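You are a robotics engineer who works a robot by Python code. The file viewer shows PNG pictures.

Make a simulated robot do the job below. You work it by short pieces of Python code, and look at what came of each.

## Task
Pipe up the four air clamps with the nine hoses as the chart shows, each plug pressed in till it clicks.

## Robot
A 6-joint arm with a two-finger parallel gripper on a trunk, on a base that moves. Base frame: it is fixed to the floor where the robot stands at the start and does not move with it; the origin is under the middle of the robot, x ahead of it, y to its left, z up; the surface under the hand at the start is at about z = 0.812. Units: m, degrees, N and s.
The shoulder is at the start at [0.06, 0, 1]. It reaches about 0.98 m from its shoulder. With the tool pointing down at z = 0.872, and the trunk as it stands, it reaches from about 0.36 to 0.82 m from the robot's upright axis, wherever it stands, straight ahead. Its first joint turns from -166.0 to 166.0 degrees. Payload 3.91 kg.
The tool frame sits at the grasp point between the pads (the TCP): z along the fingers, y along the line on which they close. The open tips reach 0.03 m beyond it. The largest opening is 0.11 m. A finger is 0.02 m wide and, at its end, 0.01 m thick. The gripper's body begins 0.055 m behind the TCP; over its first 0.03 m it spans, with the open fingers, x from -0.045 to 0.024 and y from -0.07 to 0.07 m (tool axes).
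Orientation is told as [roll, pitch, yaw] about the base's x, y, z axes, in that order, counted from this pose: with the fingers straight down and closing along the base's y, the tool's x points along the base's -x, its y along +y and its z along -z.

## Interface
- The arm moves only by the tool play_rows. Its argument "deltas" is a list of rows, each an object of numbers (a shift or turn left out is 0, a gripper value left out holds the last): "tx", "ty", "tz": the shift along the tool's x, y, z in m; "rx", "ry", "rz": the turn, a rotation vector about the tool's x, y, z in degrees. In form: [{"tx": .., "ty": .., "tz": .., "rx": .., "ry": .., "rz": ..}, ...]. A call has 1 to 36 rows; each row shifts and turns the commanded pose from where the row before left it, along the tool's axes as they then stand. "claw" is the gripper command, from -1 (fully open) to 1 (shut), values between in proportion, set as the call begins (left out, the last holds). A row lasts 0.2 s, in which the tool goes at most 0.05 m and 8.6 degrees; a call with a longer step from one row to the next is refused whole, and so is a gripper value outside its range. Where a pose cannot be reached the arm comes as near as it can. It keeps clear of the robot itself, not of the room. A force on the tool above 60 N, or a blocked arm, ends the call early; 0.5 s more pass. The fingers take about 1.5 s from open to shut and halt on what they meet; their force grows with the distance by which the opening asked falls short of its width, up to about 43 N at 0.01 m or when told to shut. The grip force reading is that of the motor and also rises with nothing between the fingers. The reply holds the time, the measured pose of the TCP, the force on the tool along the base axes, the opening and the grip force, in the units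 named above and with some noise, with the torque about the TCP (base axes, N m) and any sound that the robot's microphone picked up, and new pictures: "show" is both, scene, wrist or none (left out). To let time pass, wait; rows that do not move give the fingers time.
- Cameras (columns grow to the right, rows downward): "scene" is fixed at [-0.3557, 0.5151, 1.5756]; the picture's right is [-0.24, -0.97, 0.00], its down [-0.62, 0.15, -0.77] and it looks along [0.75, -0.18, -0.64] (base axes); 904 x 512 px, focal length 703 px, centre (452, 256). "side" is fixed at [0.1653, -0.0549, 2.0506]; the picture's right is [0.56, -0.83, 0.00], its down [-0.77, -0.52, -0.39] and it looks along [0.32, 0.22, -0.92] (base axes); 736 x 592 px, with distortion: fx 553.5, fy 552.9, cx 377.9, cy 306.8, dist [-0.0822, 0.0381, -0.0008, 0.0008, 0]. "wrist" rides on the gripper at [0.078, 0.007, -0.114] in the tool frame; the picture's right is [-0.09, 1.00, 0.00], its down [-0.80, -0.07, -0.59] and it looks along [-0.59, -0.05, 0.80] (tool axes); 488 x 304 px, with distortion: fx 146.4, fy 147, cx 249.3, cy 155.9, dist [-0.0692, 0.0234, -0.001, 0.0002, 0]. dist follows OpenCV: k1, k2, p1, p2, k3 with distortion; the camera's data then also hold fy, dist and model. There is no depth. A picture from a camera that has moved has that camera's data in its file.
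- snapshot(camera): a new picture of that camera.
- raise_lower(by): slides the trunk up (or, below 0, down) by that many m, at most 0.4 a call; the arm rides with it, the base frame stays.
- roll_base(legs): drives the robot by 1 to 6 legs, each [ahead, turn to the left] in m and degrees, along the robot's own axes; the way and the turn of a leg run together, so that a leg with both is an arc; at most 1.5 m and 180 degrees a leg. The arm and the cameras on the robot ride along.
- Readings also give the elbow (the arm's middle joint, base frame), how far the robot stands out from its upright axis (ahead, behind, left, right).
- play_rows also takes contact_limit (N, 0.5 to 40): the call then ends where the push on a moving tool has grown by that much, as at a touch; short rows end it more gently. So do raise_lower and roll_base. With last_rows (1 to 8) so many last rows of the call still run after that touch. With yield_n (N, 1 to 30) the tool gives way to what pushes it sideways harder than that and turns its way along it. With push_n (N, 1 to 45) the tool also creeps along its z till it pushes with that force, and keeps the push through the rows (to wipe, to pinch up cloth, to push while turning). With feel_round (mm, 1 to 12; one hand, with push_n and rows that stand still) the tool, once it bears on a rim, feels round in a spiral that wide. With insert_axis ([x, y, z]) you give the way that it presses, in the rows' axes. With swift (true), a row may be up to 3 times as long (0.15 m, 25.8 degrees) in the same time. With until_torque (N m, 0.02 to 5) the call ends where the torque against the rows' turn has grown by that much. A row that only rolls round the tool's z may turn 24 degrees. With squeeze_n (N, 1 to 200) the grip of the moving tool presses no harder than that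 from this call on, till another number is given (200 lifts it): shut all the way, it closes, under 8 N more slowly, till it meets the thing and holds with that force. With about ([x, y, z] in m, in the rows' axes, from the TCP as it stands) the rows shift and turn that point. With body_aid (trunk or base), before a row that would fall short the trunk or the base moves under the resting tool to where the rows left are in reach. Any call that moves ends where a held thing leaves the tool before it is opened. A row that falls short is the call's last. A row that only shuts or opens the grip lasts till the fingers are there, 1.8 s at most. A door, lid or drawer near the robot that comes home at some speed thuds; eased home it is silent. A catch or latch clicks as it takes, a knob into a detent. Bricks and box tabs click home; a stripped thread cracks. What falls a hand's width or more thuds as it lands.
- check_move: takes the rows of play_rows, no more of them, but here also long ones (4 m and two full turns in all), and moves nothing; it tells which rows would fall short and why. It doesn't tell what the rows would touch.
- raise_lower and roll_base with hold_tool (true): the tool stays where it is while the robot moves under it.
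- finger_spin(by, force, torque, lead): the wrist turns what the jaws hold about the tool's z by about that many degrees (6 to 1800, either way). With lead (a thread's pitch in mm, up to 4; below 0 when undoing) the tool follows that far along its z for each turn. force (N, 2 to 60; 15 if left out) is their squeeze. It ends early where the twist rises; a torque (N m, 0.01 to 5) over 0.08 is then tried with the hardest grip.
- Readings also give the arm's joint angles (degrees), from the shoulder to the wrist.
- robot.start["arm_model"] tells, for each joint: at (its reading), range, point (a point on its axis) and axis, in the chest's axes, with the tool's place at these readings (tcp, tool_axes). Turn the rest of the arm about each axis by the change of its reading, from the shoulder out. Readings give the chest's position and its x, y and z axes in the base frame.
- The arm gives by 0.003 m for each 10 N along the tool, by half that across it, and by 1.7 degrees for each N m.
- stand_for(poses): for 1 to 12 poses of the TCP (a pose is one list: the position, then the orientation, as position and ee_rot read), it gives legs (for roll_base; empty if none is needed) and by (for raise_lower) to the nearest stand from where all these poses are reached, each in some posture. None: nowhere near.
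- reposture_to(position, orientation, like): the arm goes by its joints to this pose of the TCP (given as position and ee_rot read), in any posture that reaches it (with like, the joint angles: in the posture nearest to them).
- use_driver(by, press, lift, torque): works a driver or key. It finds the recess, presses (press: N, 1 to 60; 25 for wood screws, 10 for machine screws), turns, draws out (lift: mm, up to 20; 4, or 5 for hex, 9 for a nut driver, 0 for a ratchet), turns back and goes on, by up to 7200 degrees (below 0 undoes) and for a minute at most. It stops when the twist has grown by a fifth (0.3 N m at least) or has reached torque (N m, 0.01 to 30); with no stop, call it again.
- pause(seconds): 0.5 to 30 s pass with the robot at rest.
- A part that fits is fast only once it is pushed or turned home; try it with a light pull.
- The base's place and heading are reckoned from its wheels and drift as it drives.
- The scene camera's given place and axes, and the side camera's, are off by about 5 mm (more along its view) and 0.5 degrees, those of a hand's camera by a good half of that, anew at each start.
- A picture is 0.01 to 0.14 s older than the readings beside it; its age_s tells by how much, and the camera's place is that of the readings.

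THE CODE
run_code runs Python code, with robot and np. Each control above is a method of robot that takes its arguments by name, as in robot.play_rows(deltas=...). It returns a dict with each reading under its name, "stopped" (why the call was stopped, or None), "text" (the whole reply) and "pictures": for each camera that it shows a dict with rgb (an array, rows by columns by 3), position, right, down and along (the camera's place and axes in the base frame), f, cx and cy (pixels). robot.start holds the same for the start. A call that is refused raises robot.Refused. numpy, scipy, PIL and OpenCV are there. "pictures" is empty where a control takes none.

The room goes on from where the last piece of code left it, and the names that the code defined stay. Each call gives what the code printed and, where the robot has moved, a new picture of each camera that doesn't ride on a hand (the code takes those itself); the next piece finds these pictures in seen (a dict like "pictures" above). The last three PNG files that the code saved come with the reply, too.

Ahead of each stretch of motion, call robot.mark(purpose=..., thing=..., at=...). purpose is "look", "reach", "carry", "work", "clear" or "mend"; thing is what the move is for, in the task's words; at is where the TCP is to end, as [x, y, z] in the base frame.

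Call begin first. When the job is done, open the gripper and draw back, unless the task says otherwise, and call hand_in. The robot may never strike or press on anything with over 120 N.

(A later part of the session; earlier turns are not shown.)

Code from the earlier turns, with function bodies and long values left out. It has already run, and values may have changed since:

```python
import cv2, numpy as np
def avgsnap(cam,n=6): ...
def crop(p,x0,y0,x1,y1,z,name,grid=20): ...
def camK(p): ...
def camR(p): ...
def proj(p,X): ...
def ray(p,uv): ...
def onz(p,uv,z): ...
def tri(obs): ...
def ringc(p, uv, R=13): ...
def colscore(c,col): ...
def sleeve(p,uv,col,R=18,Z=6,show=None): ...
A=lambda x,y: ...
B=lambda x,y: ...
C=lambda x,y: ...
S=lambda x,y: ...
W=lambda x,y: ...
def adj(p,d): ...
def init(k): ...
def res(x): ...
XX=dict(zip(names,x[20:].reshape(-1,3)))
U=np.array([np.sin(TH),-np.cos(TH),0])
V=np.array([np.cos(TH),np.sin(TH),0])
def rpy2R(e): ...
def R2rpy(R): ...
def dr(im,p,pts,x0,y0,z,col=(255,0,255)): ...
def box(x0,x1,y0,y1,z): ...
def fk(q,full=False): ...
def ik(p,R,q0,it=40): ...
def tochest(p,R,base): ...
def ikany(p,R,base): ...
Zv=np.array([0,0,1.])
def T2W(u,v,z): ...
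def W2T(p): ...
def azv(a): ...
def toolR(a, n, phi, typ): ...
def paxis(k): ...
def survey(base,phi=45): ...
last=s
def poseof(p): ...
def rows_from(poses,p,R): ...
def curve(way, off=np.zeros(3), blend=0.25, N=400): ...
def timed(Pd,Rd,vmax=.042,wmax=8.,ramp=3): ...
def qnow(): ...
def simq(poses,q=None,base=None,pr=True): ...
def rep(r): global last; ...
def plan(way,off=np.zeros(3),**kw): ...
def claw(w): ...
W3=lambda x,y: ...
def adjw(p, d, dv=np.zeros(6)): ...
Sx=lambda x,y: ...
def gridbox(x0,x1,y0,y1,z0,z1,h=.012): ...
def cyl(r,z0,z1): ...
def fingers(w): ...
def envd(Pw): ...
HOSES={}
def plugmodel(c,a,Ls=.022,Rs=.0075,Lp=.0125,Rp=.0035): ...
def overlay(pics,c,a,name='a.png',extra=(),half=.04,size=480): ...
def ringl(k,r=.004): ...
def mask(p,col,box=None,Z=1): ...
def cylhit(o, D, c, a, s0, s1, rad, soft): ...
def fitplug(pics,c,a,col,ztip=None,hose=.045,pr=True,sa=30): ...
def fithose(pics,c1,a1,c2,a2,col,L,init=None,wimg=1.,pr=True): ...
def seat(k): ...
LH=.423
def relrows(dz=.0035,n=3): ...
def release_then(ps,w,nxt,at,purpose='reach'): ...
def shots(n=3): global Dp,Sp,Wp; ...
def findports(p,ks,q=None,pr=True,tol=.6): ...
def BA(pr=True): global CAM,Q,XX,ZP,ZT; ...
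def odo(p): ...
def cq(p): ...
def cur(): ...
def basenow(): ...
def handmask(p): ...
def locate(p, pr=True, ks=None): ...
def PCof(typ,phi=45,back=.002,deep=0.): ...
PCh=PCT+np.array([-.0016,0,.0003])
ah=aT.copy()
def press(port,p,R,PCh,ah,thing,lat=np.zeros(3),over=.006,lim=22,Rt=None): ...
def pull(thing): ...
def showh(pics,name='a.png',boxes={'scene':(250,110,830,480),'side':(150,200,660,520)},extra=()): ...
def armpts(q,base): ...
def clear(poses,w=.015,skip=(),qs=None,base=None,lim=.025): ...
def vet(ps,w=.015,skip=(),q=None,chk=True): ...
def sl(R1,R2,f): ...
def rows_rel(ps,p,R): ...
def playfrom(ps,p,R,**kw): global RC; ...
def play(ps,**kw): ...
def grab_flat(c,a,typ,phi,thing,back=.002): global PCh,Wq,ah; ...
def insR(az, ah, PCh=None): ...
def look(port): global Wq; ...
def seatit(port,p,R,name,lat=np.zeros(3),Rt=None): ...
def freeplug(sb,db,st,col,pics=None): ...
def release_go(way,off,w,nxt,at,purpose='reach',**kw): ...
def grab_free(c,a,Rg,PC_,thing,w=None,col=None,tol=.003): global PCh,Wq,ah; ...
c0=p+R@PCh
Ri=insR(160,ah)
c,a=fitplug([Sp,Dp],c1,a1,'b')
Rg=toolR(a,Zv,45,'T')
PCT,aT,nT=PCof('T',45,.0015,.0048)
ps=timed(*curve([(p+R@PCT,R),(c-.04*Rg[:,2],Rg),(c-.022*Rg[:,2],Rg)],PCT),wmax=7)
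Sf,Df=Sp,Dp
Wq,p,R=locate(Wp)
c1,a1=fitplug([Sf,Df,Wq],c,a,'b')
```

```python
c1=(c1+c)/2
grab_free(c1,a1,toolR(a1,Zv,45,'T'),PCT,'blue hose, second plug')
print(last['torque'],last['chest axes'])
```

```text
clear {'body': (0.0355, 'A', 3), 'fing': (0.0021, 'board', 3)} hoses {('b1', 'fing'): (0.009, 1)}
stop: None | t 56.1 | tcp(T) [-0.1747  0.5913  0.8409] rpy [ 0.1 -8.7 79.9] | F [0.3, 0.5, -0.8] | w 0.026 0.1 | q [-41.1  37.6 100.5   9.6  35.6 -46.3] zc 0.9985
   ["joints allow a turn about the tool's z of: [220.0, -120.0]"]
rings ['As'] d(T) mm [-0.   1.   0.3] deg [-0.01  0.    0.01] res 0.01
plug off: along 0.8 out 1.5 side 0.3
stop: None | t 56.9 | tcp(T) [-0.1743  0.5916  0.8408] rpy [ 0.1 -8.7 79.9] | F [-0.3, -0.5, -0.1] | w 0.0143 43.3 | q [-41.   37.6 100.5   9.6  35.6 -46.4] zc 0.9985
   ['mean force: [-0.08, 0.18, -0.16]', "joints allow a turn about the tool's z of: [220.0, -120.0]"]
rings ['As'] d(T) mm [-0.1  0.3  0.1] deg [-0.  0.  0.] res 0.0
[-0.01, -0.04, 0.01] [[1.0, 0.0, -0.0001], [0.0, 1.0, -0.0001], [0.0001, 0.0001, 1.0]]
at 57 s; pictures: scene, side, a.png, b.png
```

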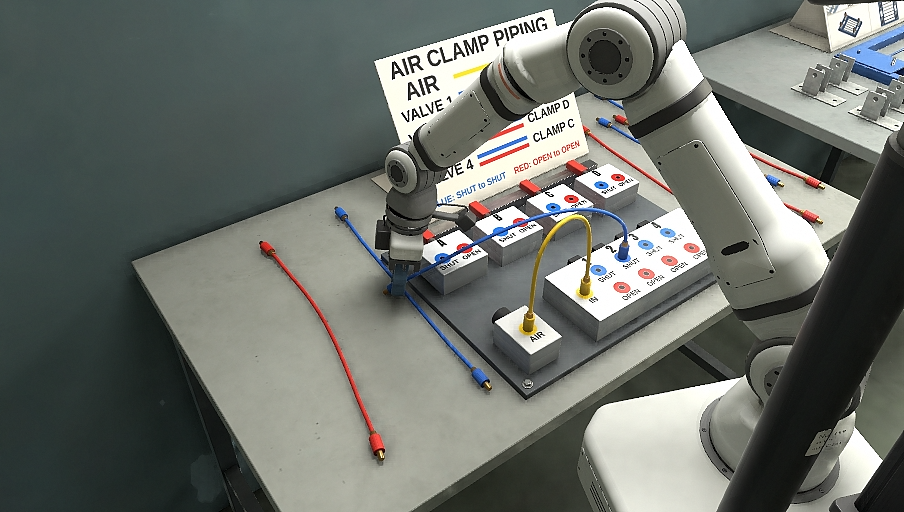

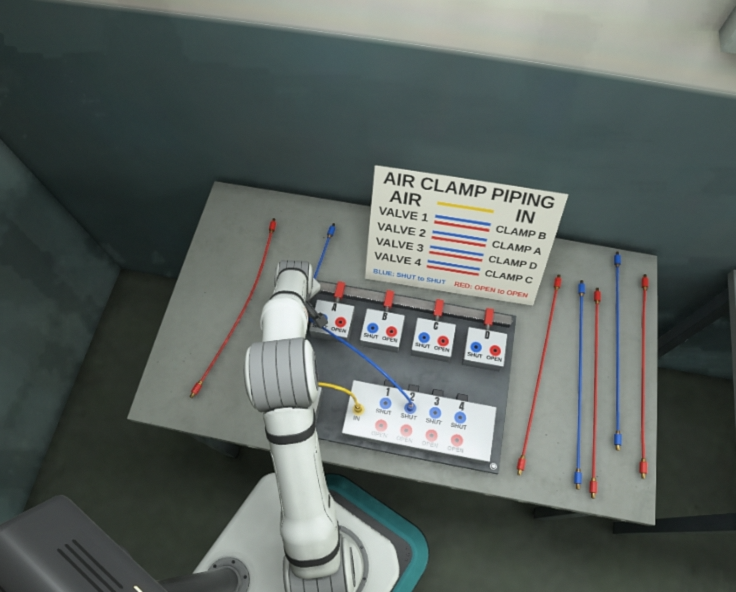

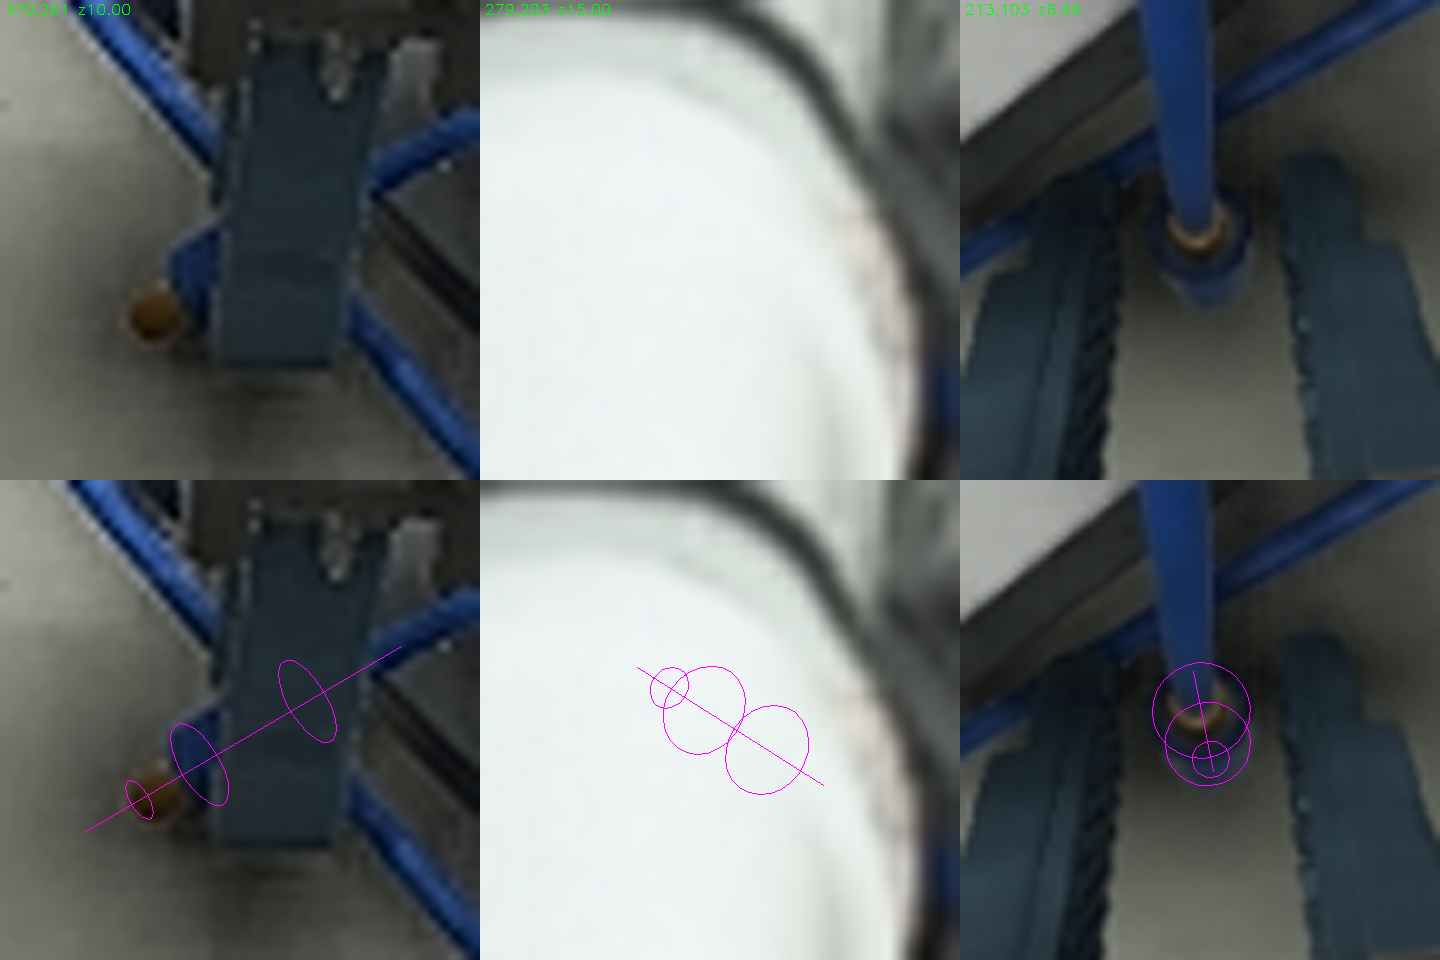

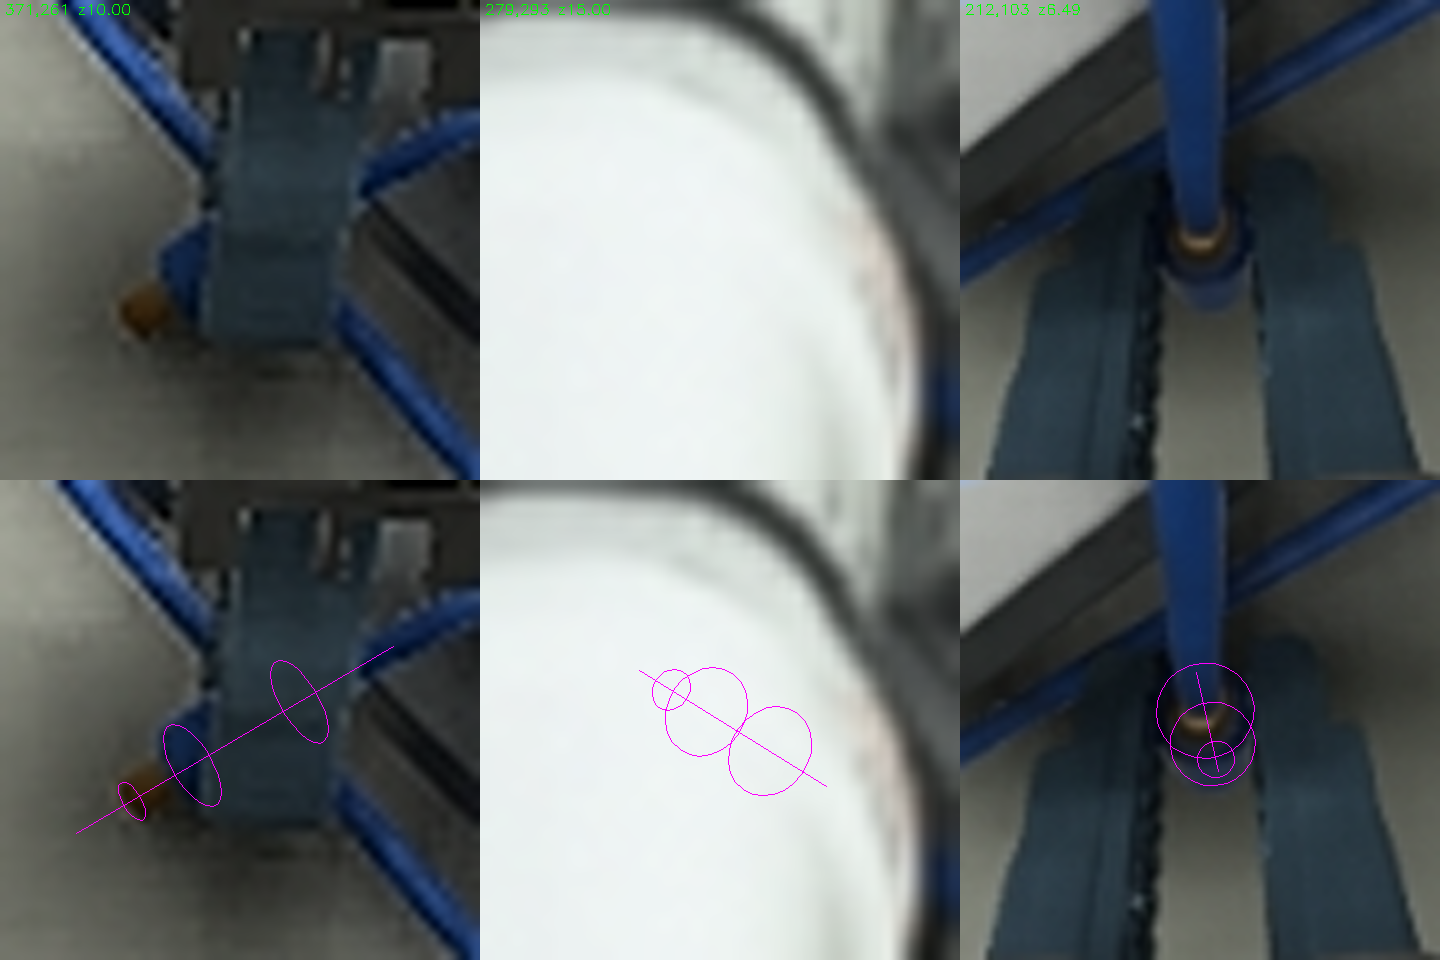

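```python
p,R=cur(); c0=p+R@PCh; Ri=insR(160,ah)
ps=plan([(c0+.085*Zv+azv(-35)*.028,sl(R,Ri,.25))],PCh,vmax=.02,wmax=5)
vet(ps,skip=['b1'],chk=False)
robot.mark(purpose='carry',thing='blue hose to clamp A SHUT',at=[float(x_) for x_ in seat('As')-Ri@PCh])
play(ps); p,R=look('As'); print(last['torque'])
```

```text
n 8 q end [-43.  32.  95.  -5.  57. -37.] min [-43.  32.  95.  -5.  36. -46.] max [-41.  37. 101.   9.  57. -37.] step [0. 1. 1. 3. 4. 2.] margin 46 err 0.0
clear {'body': (0.0386, 'A', 0), 'fing': (0.0023, 'board', 0)} hoses {}
stop: None | t 58.9 | tcp(T) [-0.1593  0.5797  0.9261] rpy [-1.4  5.  82.8] | F [-0.6, 0.8, -0.6] | w 0.0144 42.6 | q [-43.5  32.1  94.   -5.1  56.9 -36.4] zc 0.9985
   ["joints allow a turn about the tool's z of: [210.0, -130.0]"]
rings ['Ao'] d(T) mm [ 0.7 -0.5  0.1] deg [-0.01  0.   -0.01] res 0.02
plug-seat [-0.0537  0.0105  0.0325] axis [-0.5507  0.3398 -0.7624]
[0.01, -0.01, 0.01]
at 59 s; pictures: scene, side, a.png, b.png
```

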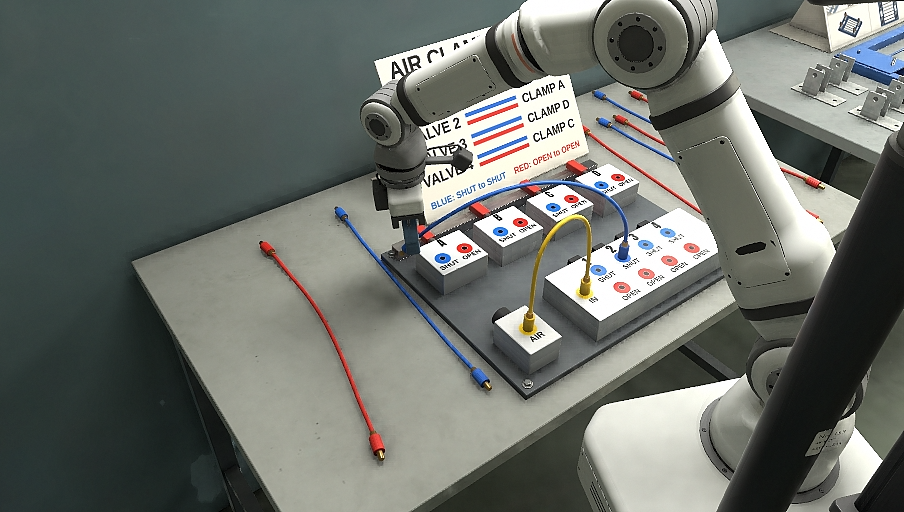

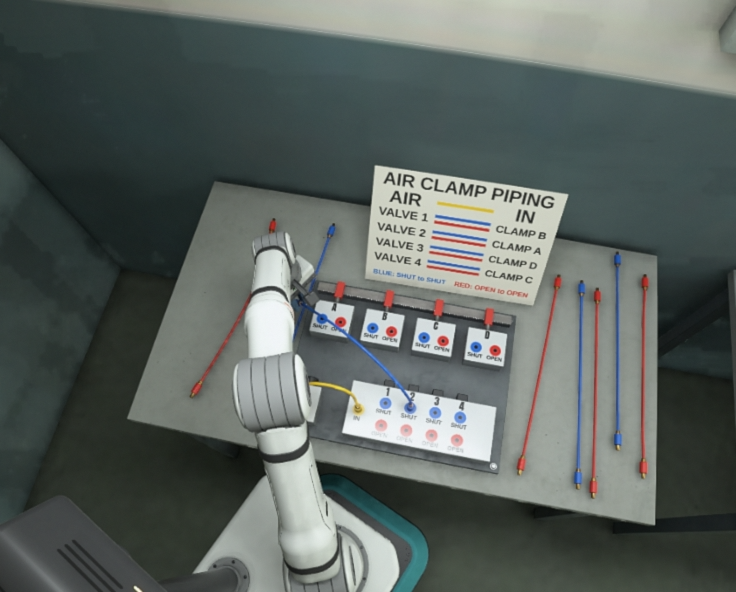

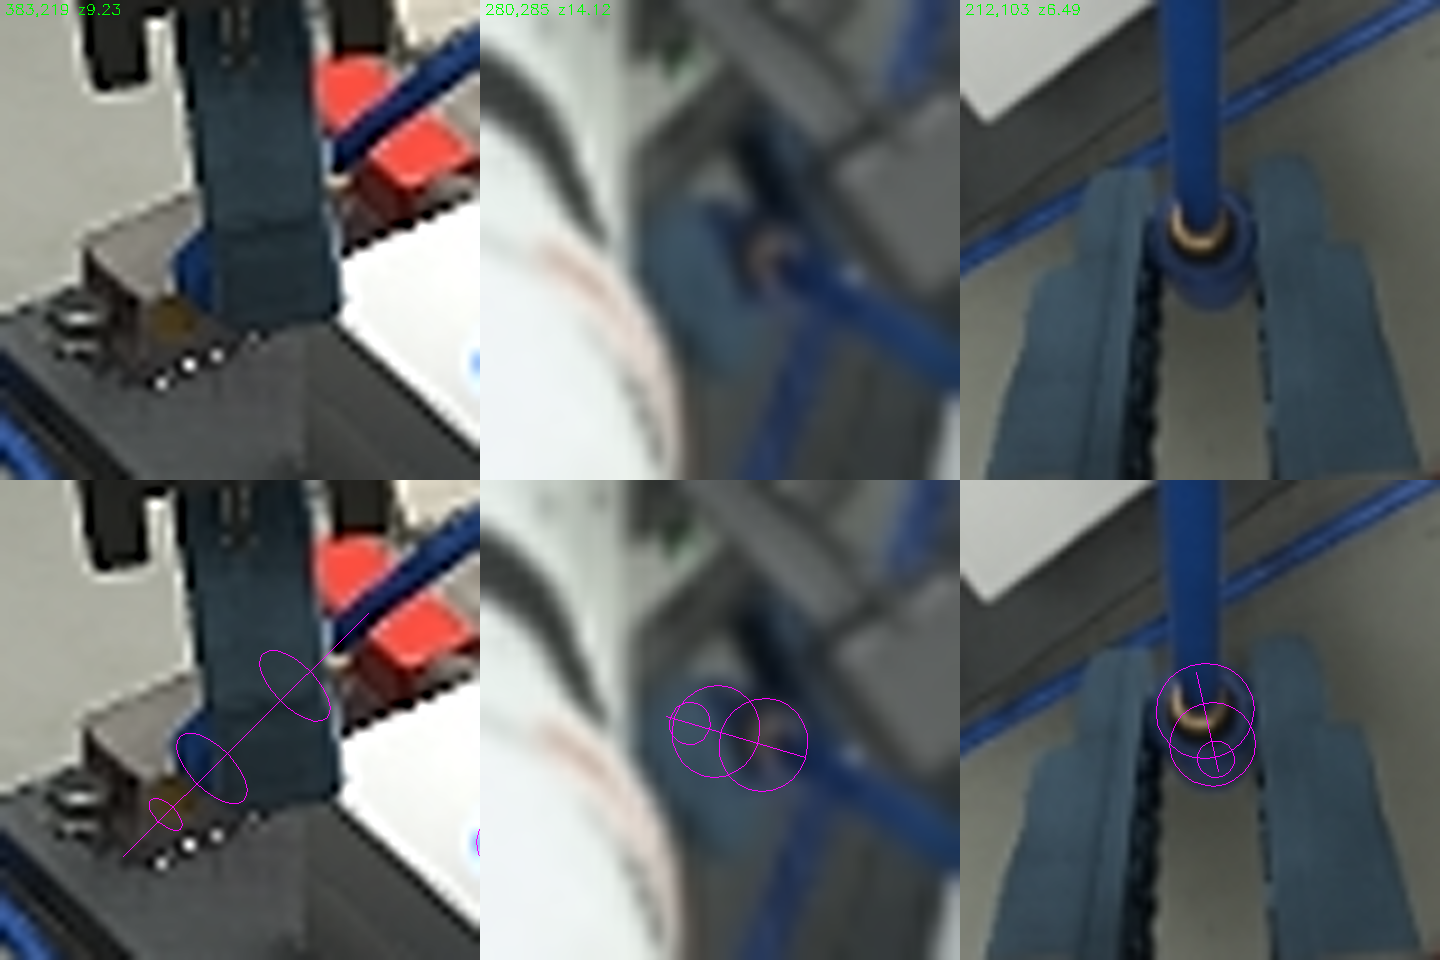

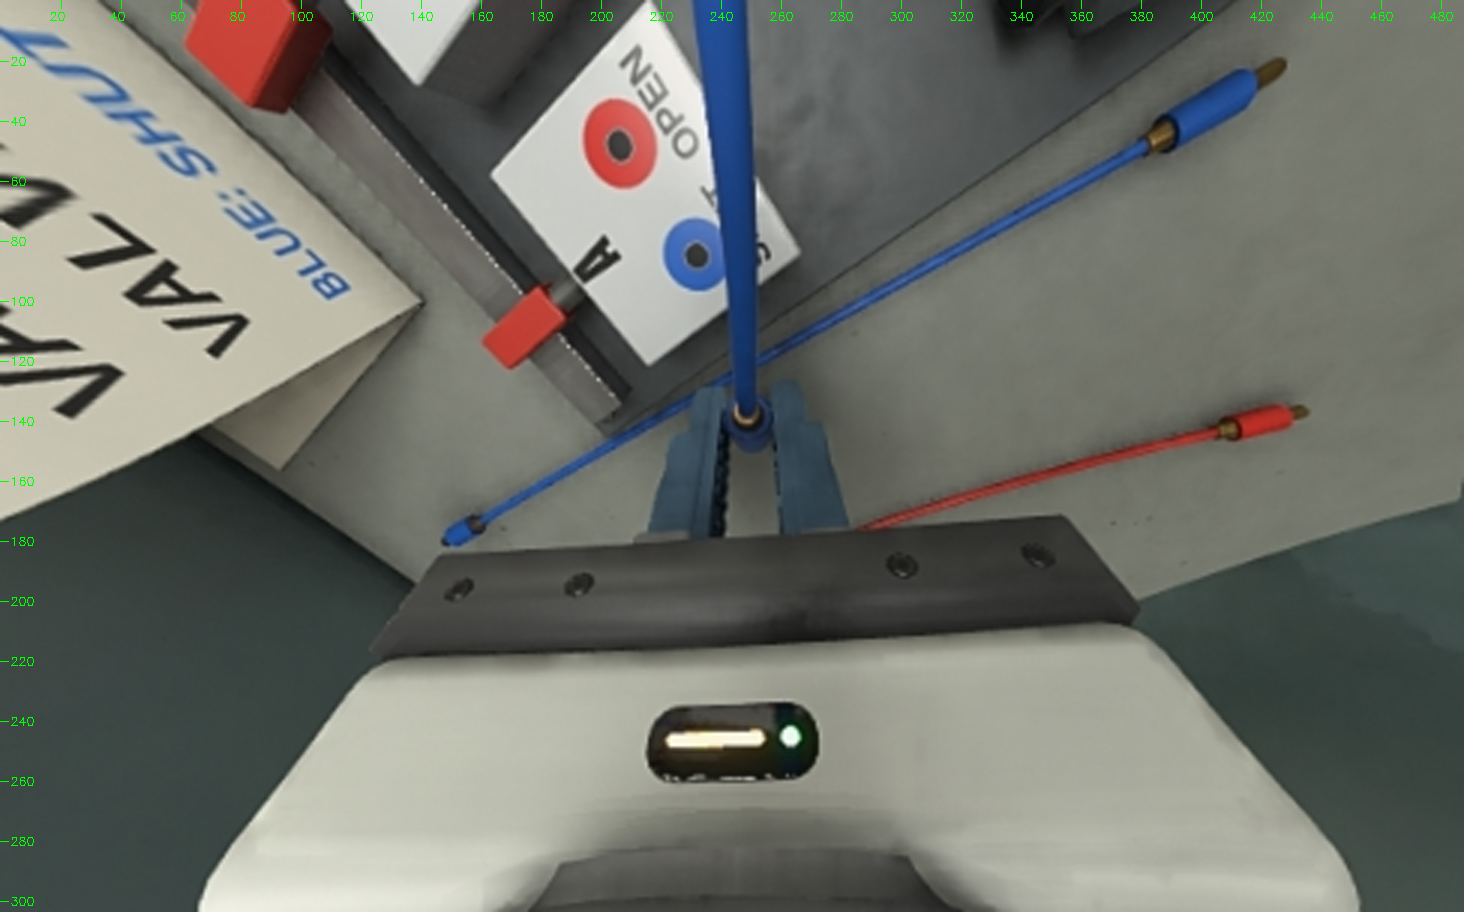

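```python
p,R=cur()
ps=plan([(seat('As')+.036*Zv-.012*U,sl(R,Ri,.6)),(seat('As')+.024*Zv,Ri)],PCh,vmax=.025,wmax=6)
vet(ps,skip=['b1'],chk=False)
play(ps); p,R=look('As'); print(last['torque'])
```

```text
n 10 q end [-49.  46.  81. -29.  89. -34.] min [-49.  32.  81. -29.  58. -36.] max [-44.  46.  94.  -6.  89. -33.] step [1. 2. 2. 3. 5. 1.] margin 26 err 0.0
clear {'fing': (0.0275, 'A', 9)} hoses {}
stop: None | t 61.4 | tcp(T) [-0.1182  0.5745  0.9143] rpy [ 0.5 45.1 93.3] | F [0.0, 0.0, 0.5] | w 0.0144 43.8 | q [-48.8  46.2  80.4 -29.3  89.3 -34.1] zc 0.9985
   ["joints allow a turn about the tool's z of: [200.0, -130.0]"]
rings ['Bs', 'Bo', 'Cs'] d(T) mm [ 0.4 -0.3 -1.3] deg [0.07 0.03 0.01] res 0.29
plug-seat [ 0.0023 -0.0011  0.0242] axis [-0.0069 -0.0042 -1.    ]
[-0.01, 0.02, 0.0]
at 61 s; pictures: scene, side, a.png, b.png
```

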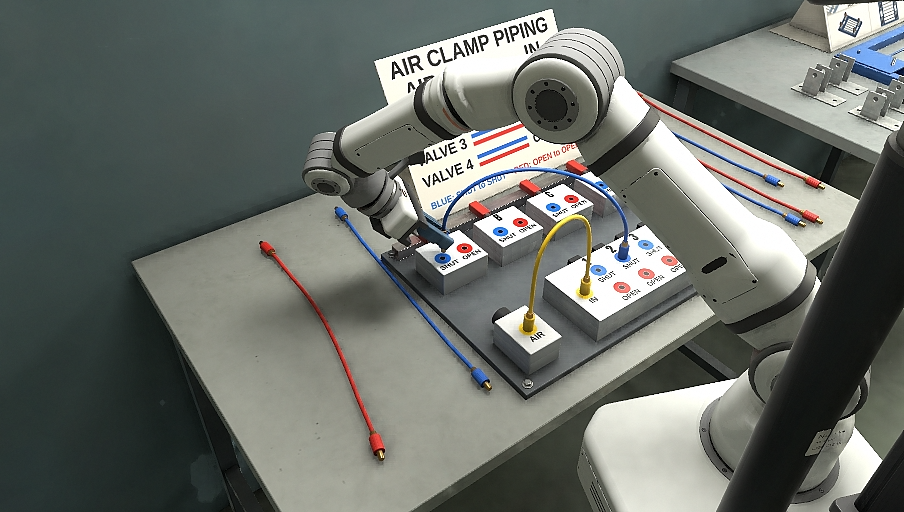

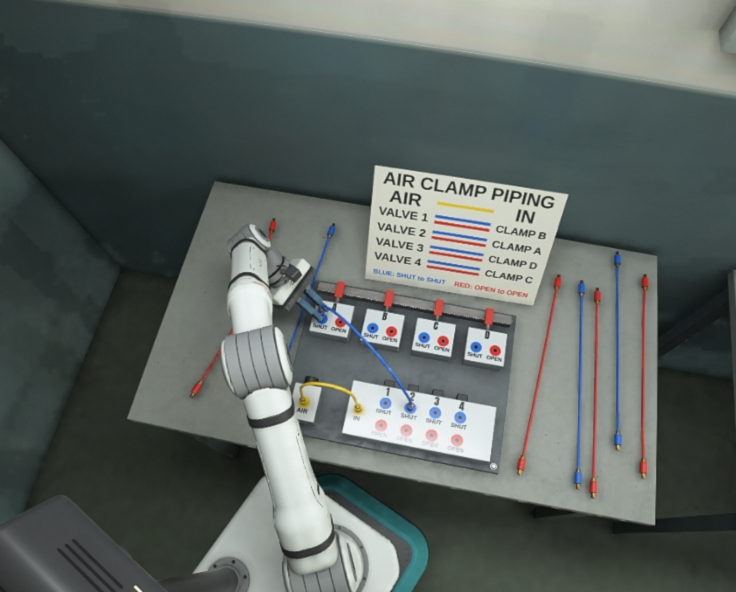

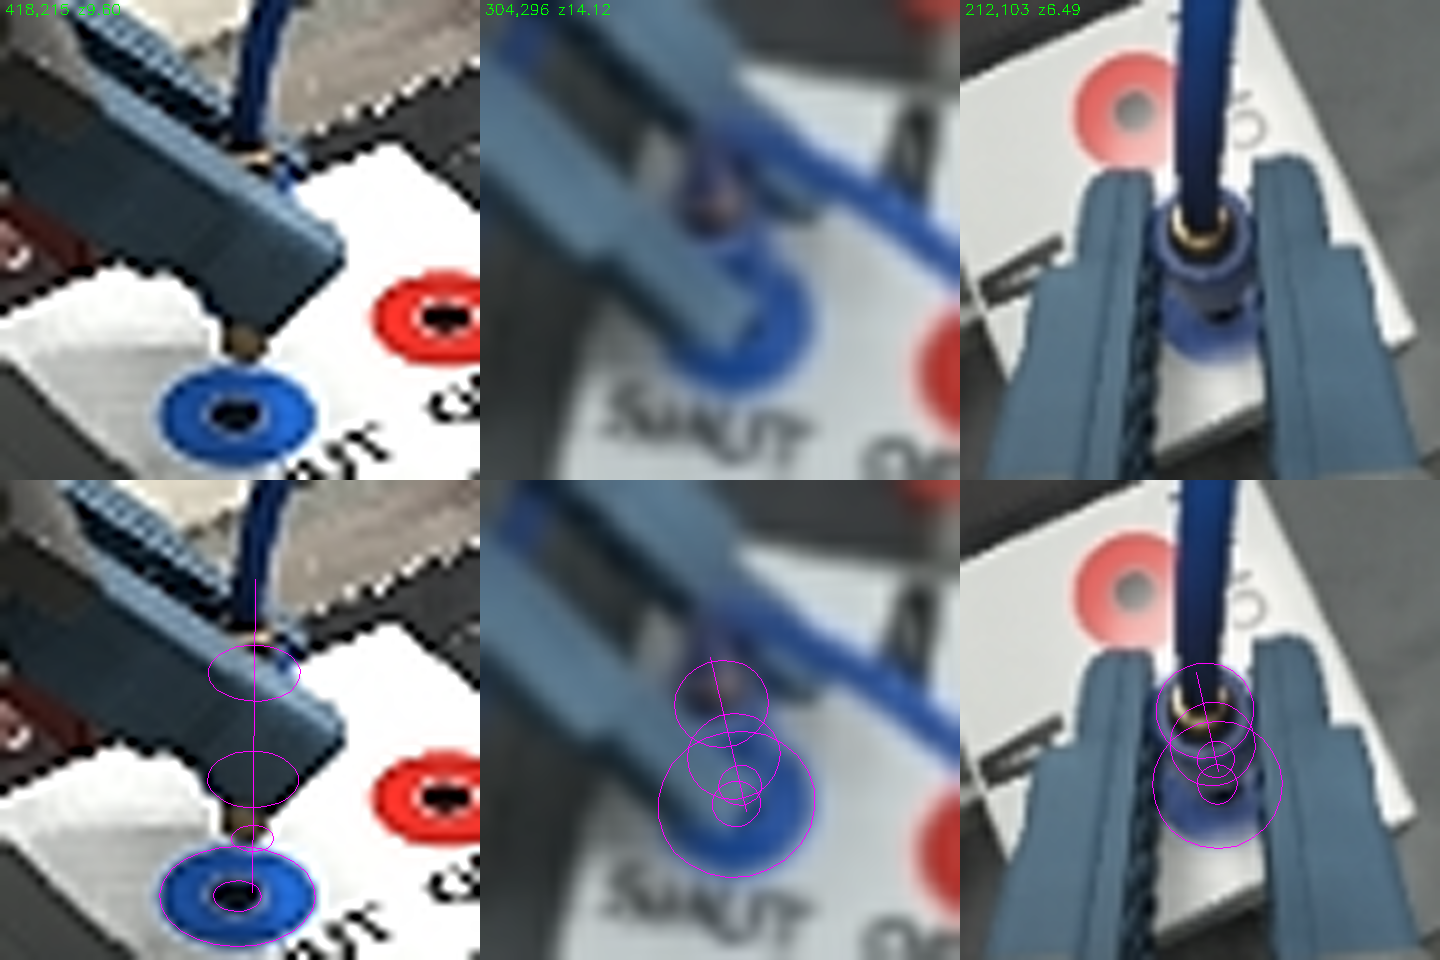

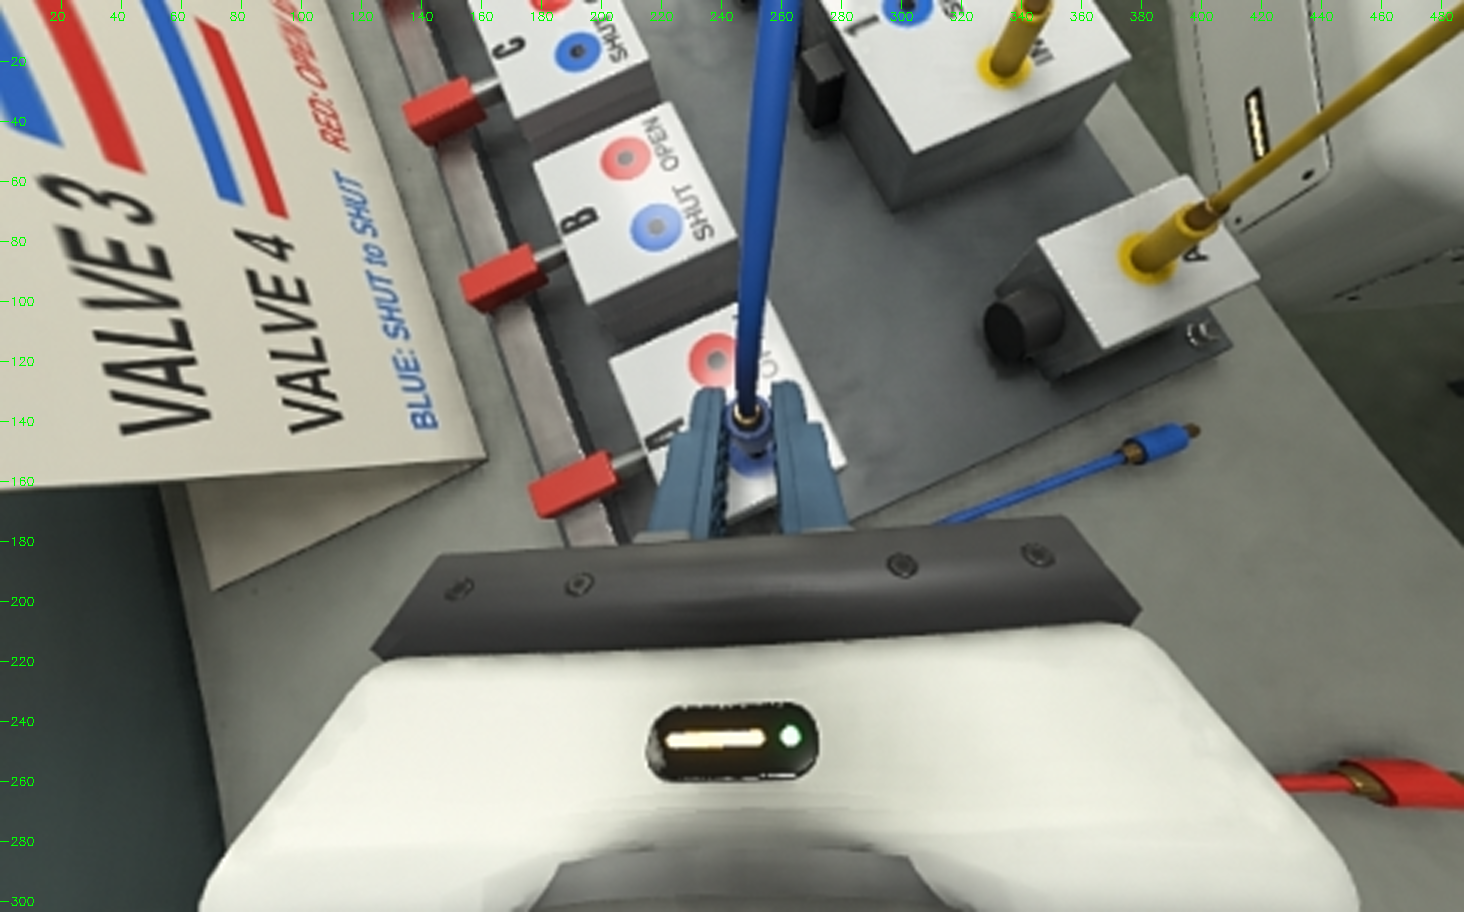

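```python
seatit('As',p,R,'blue plug in clamp A SHUT',lat=azv(-20)*.0009)
HOSES['b1']=fithose([Sp,Dp],seat('2s'),-Zv,seat('As'),-Zv,'b',LH); showh([Sp,Dp],'b.png')
```

```text
stop: None | t 63.0 | tcp(T) [-0.1201  0.5756  0.8888] rpy [ 0.3 45.5 93.1] | F [-0.6, -3.4, 13.7] | w 0.0144 43.0 | q [-49.   48.8  80.1 -29.5  87.9 -32.8] zc 0.9999
   ["joints allow a turn about the tool's z of: [200.0, -140.0]", 'heard: snap']
still to go mm -1.2 torque [-0.29, 0.01, -0.01]
stop: None | t 63.9 | tcp(T) [-0.1183  0.5753  0.8881] rpy [ 0.5 44.8 93.3] | F [-1.0, -0.8, -5.1] | w 0.0144 43.7 | q [-48.9  48.2  80.7 -29.2  87.2 -33. ] zc 0.9988
   ['mean force: [-0.61, -0.49, -4.65]', "joints allow a turn about the tool's z of: [200.0, -140.0]"]
rose mm -0.7
rings ['Ao', 'Bs', 'Bo'] d(T) mm [-1.7 -0.8  0.8] deg [-0.03 -0.01 -0.01] res 0.19
SNAP [ 0.0001 -0.0008  0.0001]
apex [0.0057 0.4875 1.0124] len 0.423
at 64 s; pictures: scene, side, a.png, b.png
```

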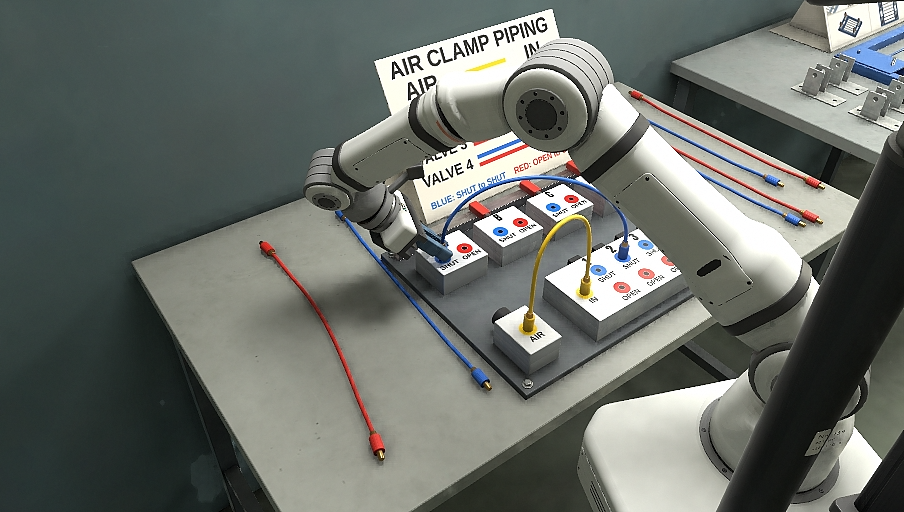

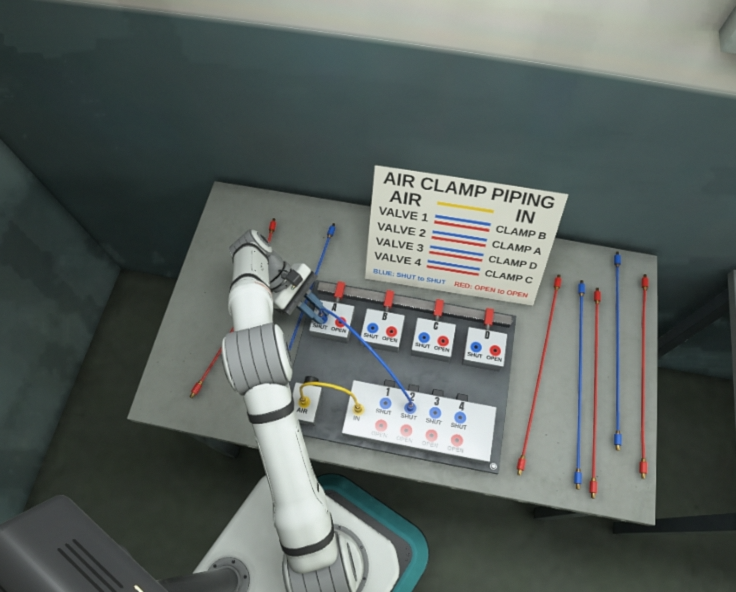

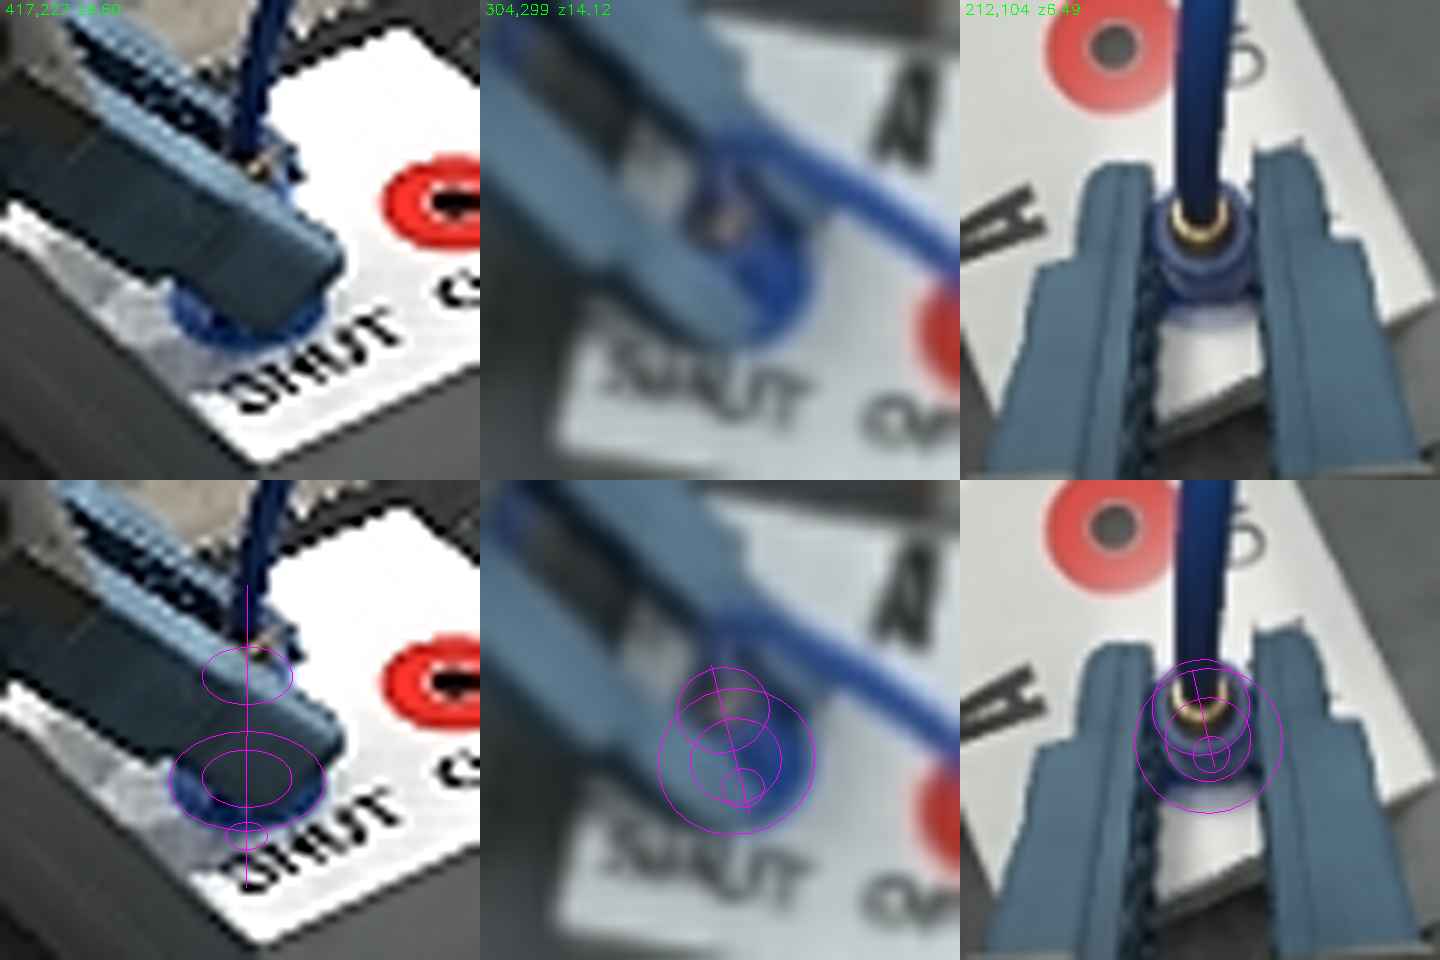

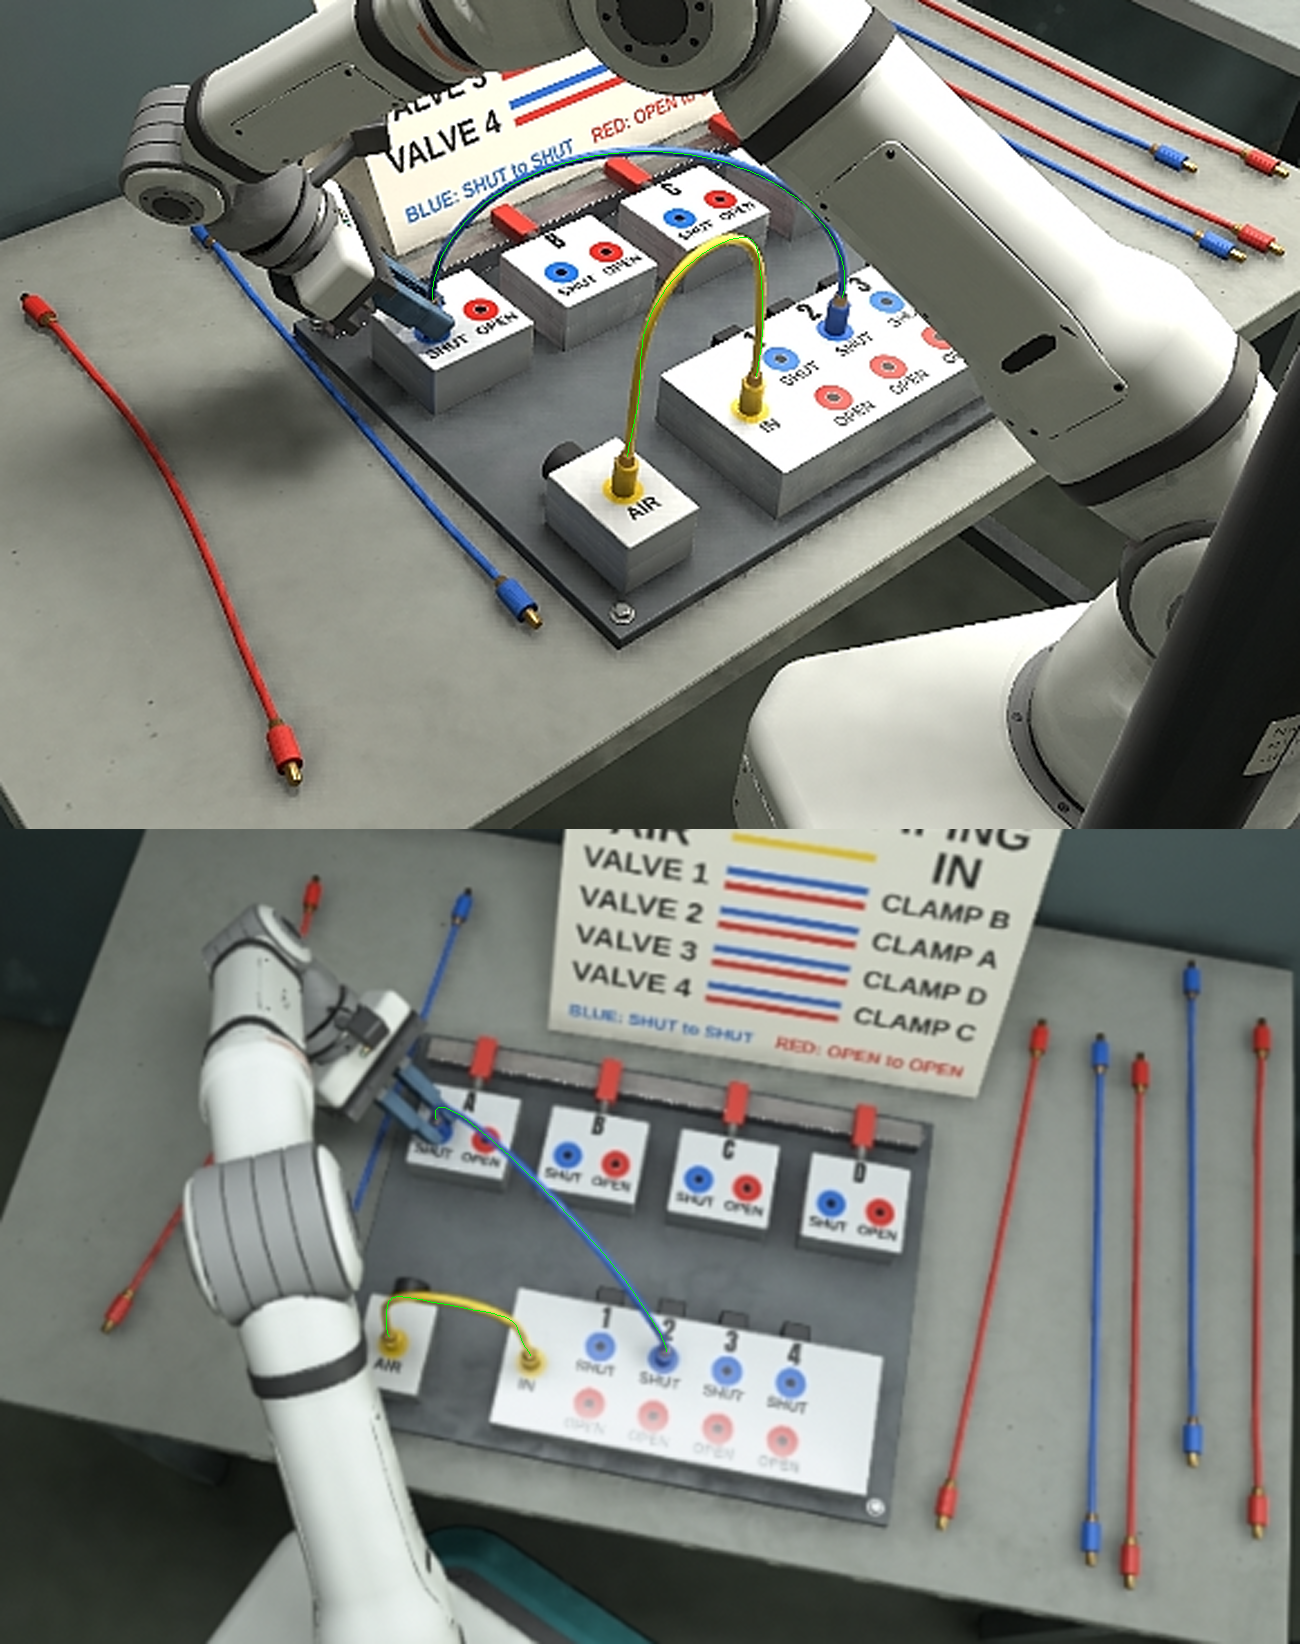

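```python
def pull(thing):
    p,R=cur(); F=last['contact_force'][2]; h=(F+8.5)/2600.
    robot.mark(purpose='work',thing='light pull on '+thing,at=[float(x_) for x_ in p])
    r=playfrom([(p+Zv*x_,R) for x_ in(h*.5,h,h,h)],p,R); return r
def flatplug(k,pics,c=None,a=None):
    c,a=fitplug(pics,XX[k] if c is None else c,paxis(k) if a is None else a,k[0],ztip=.8008); a[2]=0; a/=np.linalg.norm(a); return c,a
c,a=flatplug('r1f',[Sp,Dp],onz(cq(Sp),(265.5,247.5),.8083)); overlay([Sp,Dp],c,a)
def ikq(c,R,off,base=None): 
    q,m=ikany(c-R@off,R,base or basenow()); return np.round(q),round(m)
for phi in(45,50,55):
    PC_,_,_=PCof('T',phi,.002,0); print(phi,ikq(c,toolR(a,Zv,phi,'T'),PC_),[(az,ikq(seat('Ao'),toolR(-Zv,azv(az),phi,'T'),PC_)) for az in(20,45,70)])
phi=50; PCT,aT,nT=PCof('T',phi,.0015,0); Rg=toolR(a,Zv,phi,'T'); p,R=cur(); c0=p+R@PCT
way=[(c0+azv(160)*.04+.035*Zv,R),(T2W(-.25,.72,.91),sl(R,Rg,.55)),(c+.035*Zv-.005*a,Rg)]
qq=vet(plan(way,PCT),.036)
Ri=toolR(-Zv,azv(40),phi,'T')
ps2=timed(*curve([(c,Rg),(c+.08*Zv+.01*U-.03*V,sl(Rg,Ri,.15)),(T2W(-.13,.665,.96),sl(Rg,Ri,.6)),(seat('Ao')+.055*Zv+.015*V,sl(Rg,Ri,.97)),(seat('Ao'),Ri)],PCT),vmax=.032,wmax=6.5); vet(ps2,q=qq[-1])
```

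```text
plug [-0.3029  0.8167  0.808 ] az 93.2 down -2.1 lowest 0.8009 cost 8.0
45 (array([-51.,  59.,  69., -62.,  20.,  78.]), 59) [(20, (array([-16.,  42.,  95.,  41.,  73.,  40.]), 42)), (45, (array([-20.,  48.,  81.,  28.,  88.,  31.]), 27)), (70, (array([-25.,  53.,  70.,  16.,  99.,  19.]), 16))]
50 (array([-50.,  60.,  65., -42.,  23.,  58.]), 58) [(20, (array([-15.,  44.,  93.,  44.,  77.,  38.]), 38)), (45, (array([-19.,  51.,  79.,  30.,  92.,  31.]), 23)), (70, (array([-25.,  57.,  67.,  17., 104.,  19.]), 11))]
55 (array([-50.,  61.,  60., -28.,  29.,  45.]), 57) [(20, (array([-14.,  46.,  92.,  46.,  81.,  36.]), 34)), (45, (array([-18.,  53.,  76.,  32.,  97.,  30.]), 18)), (70, (array([-24.,  60.,  63.,  19., 109.,  19.]), 6))]
n 17 q end [-50.  56.  66. -39.  25.  55.] min [-51.  48.  56. -39.  25. -34.] max [-49.  56.  79. -14.  93.  55.] step [ 1.  1.  6.  7.  8. 12.] margin 22 err 0.0
clear {'fing': (0.0088, 'A', 0)} hoses {('b1', 'fing'): (0.014, 0)}
every row is in reach
n 20 q end [-18.  49.  81.  33.  89.  33.] min [-50.  41.  63. -38.  24.  30.] max [-18.  59.  81.  33.  92.  56.] step [3. 2. 2. 9. 6. 6.] margin 23 err 0.0
clear {'body': (0.0334, 'B', 19), 'fing': (0.0021, 'A', 19)} hoses {}
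at 64 s; pictures: scene, side, a.png
```

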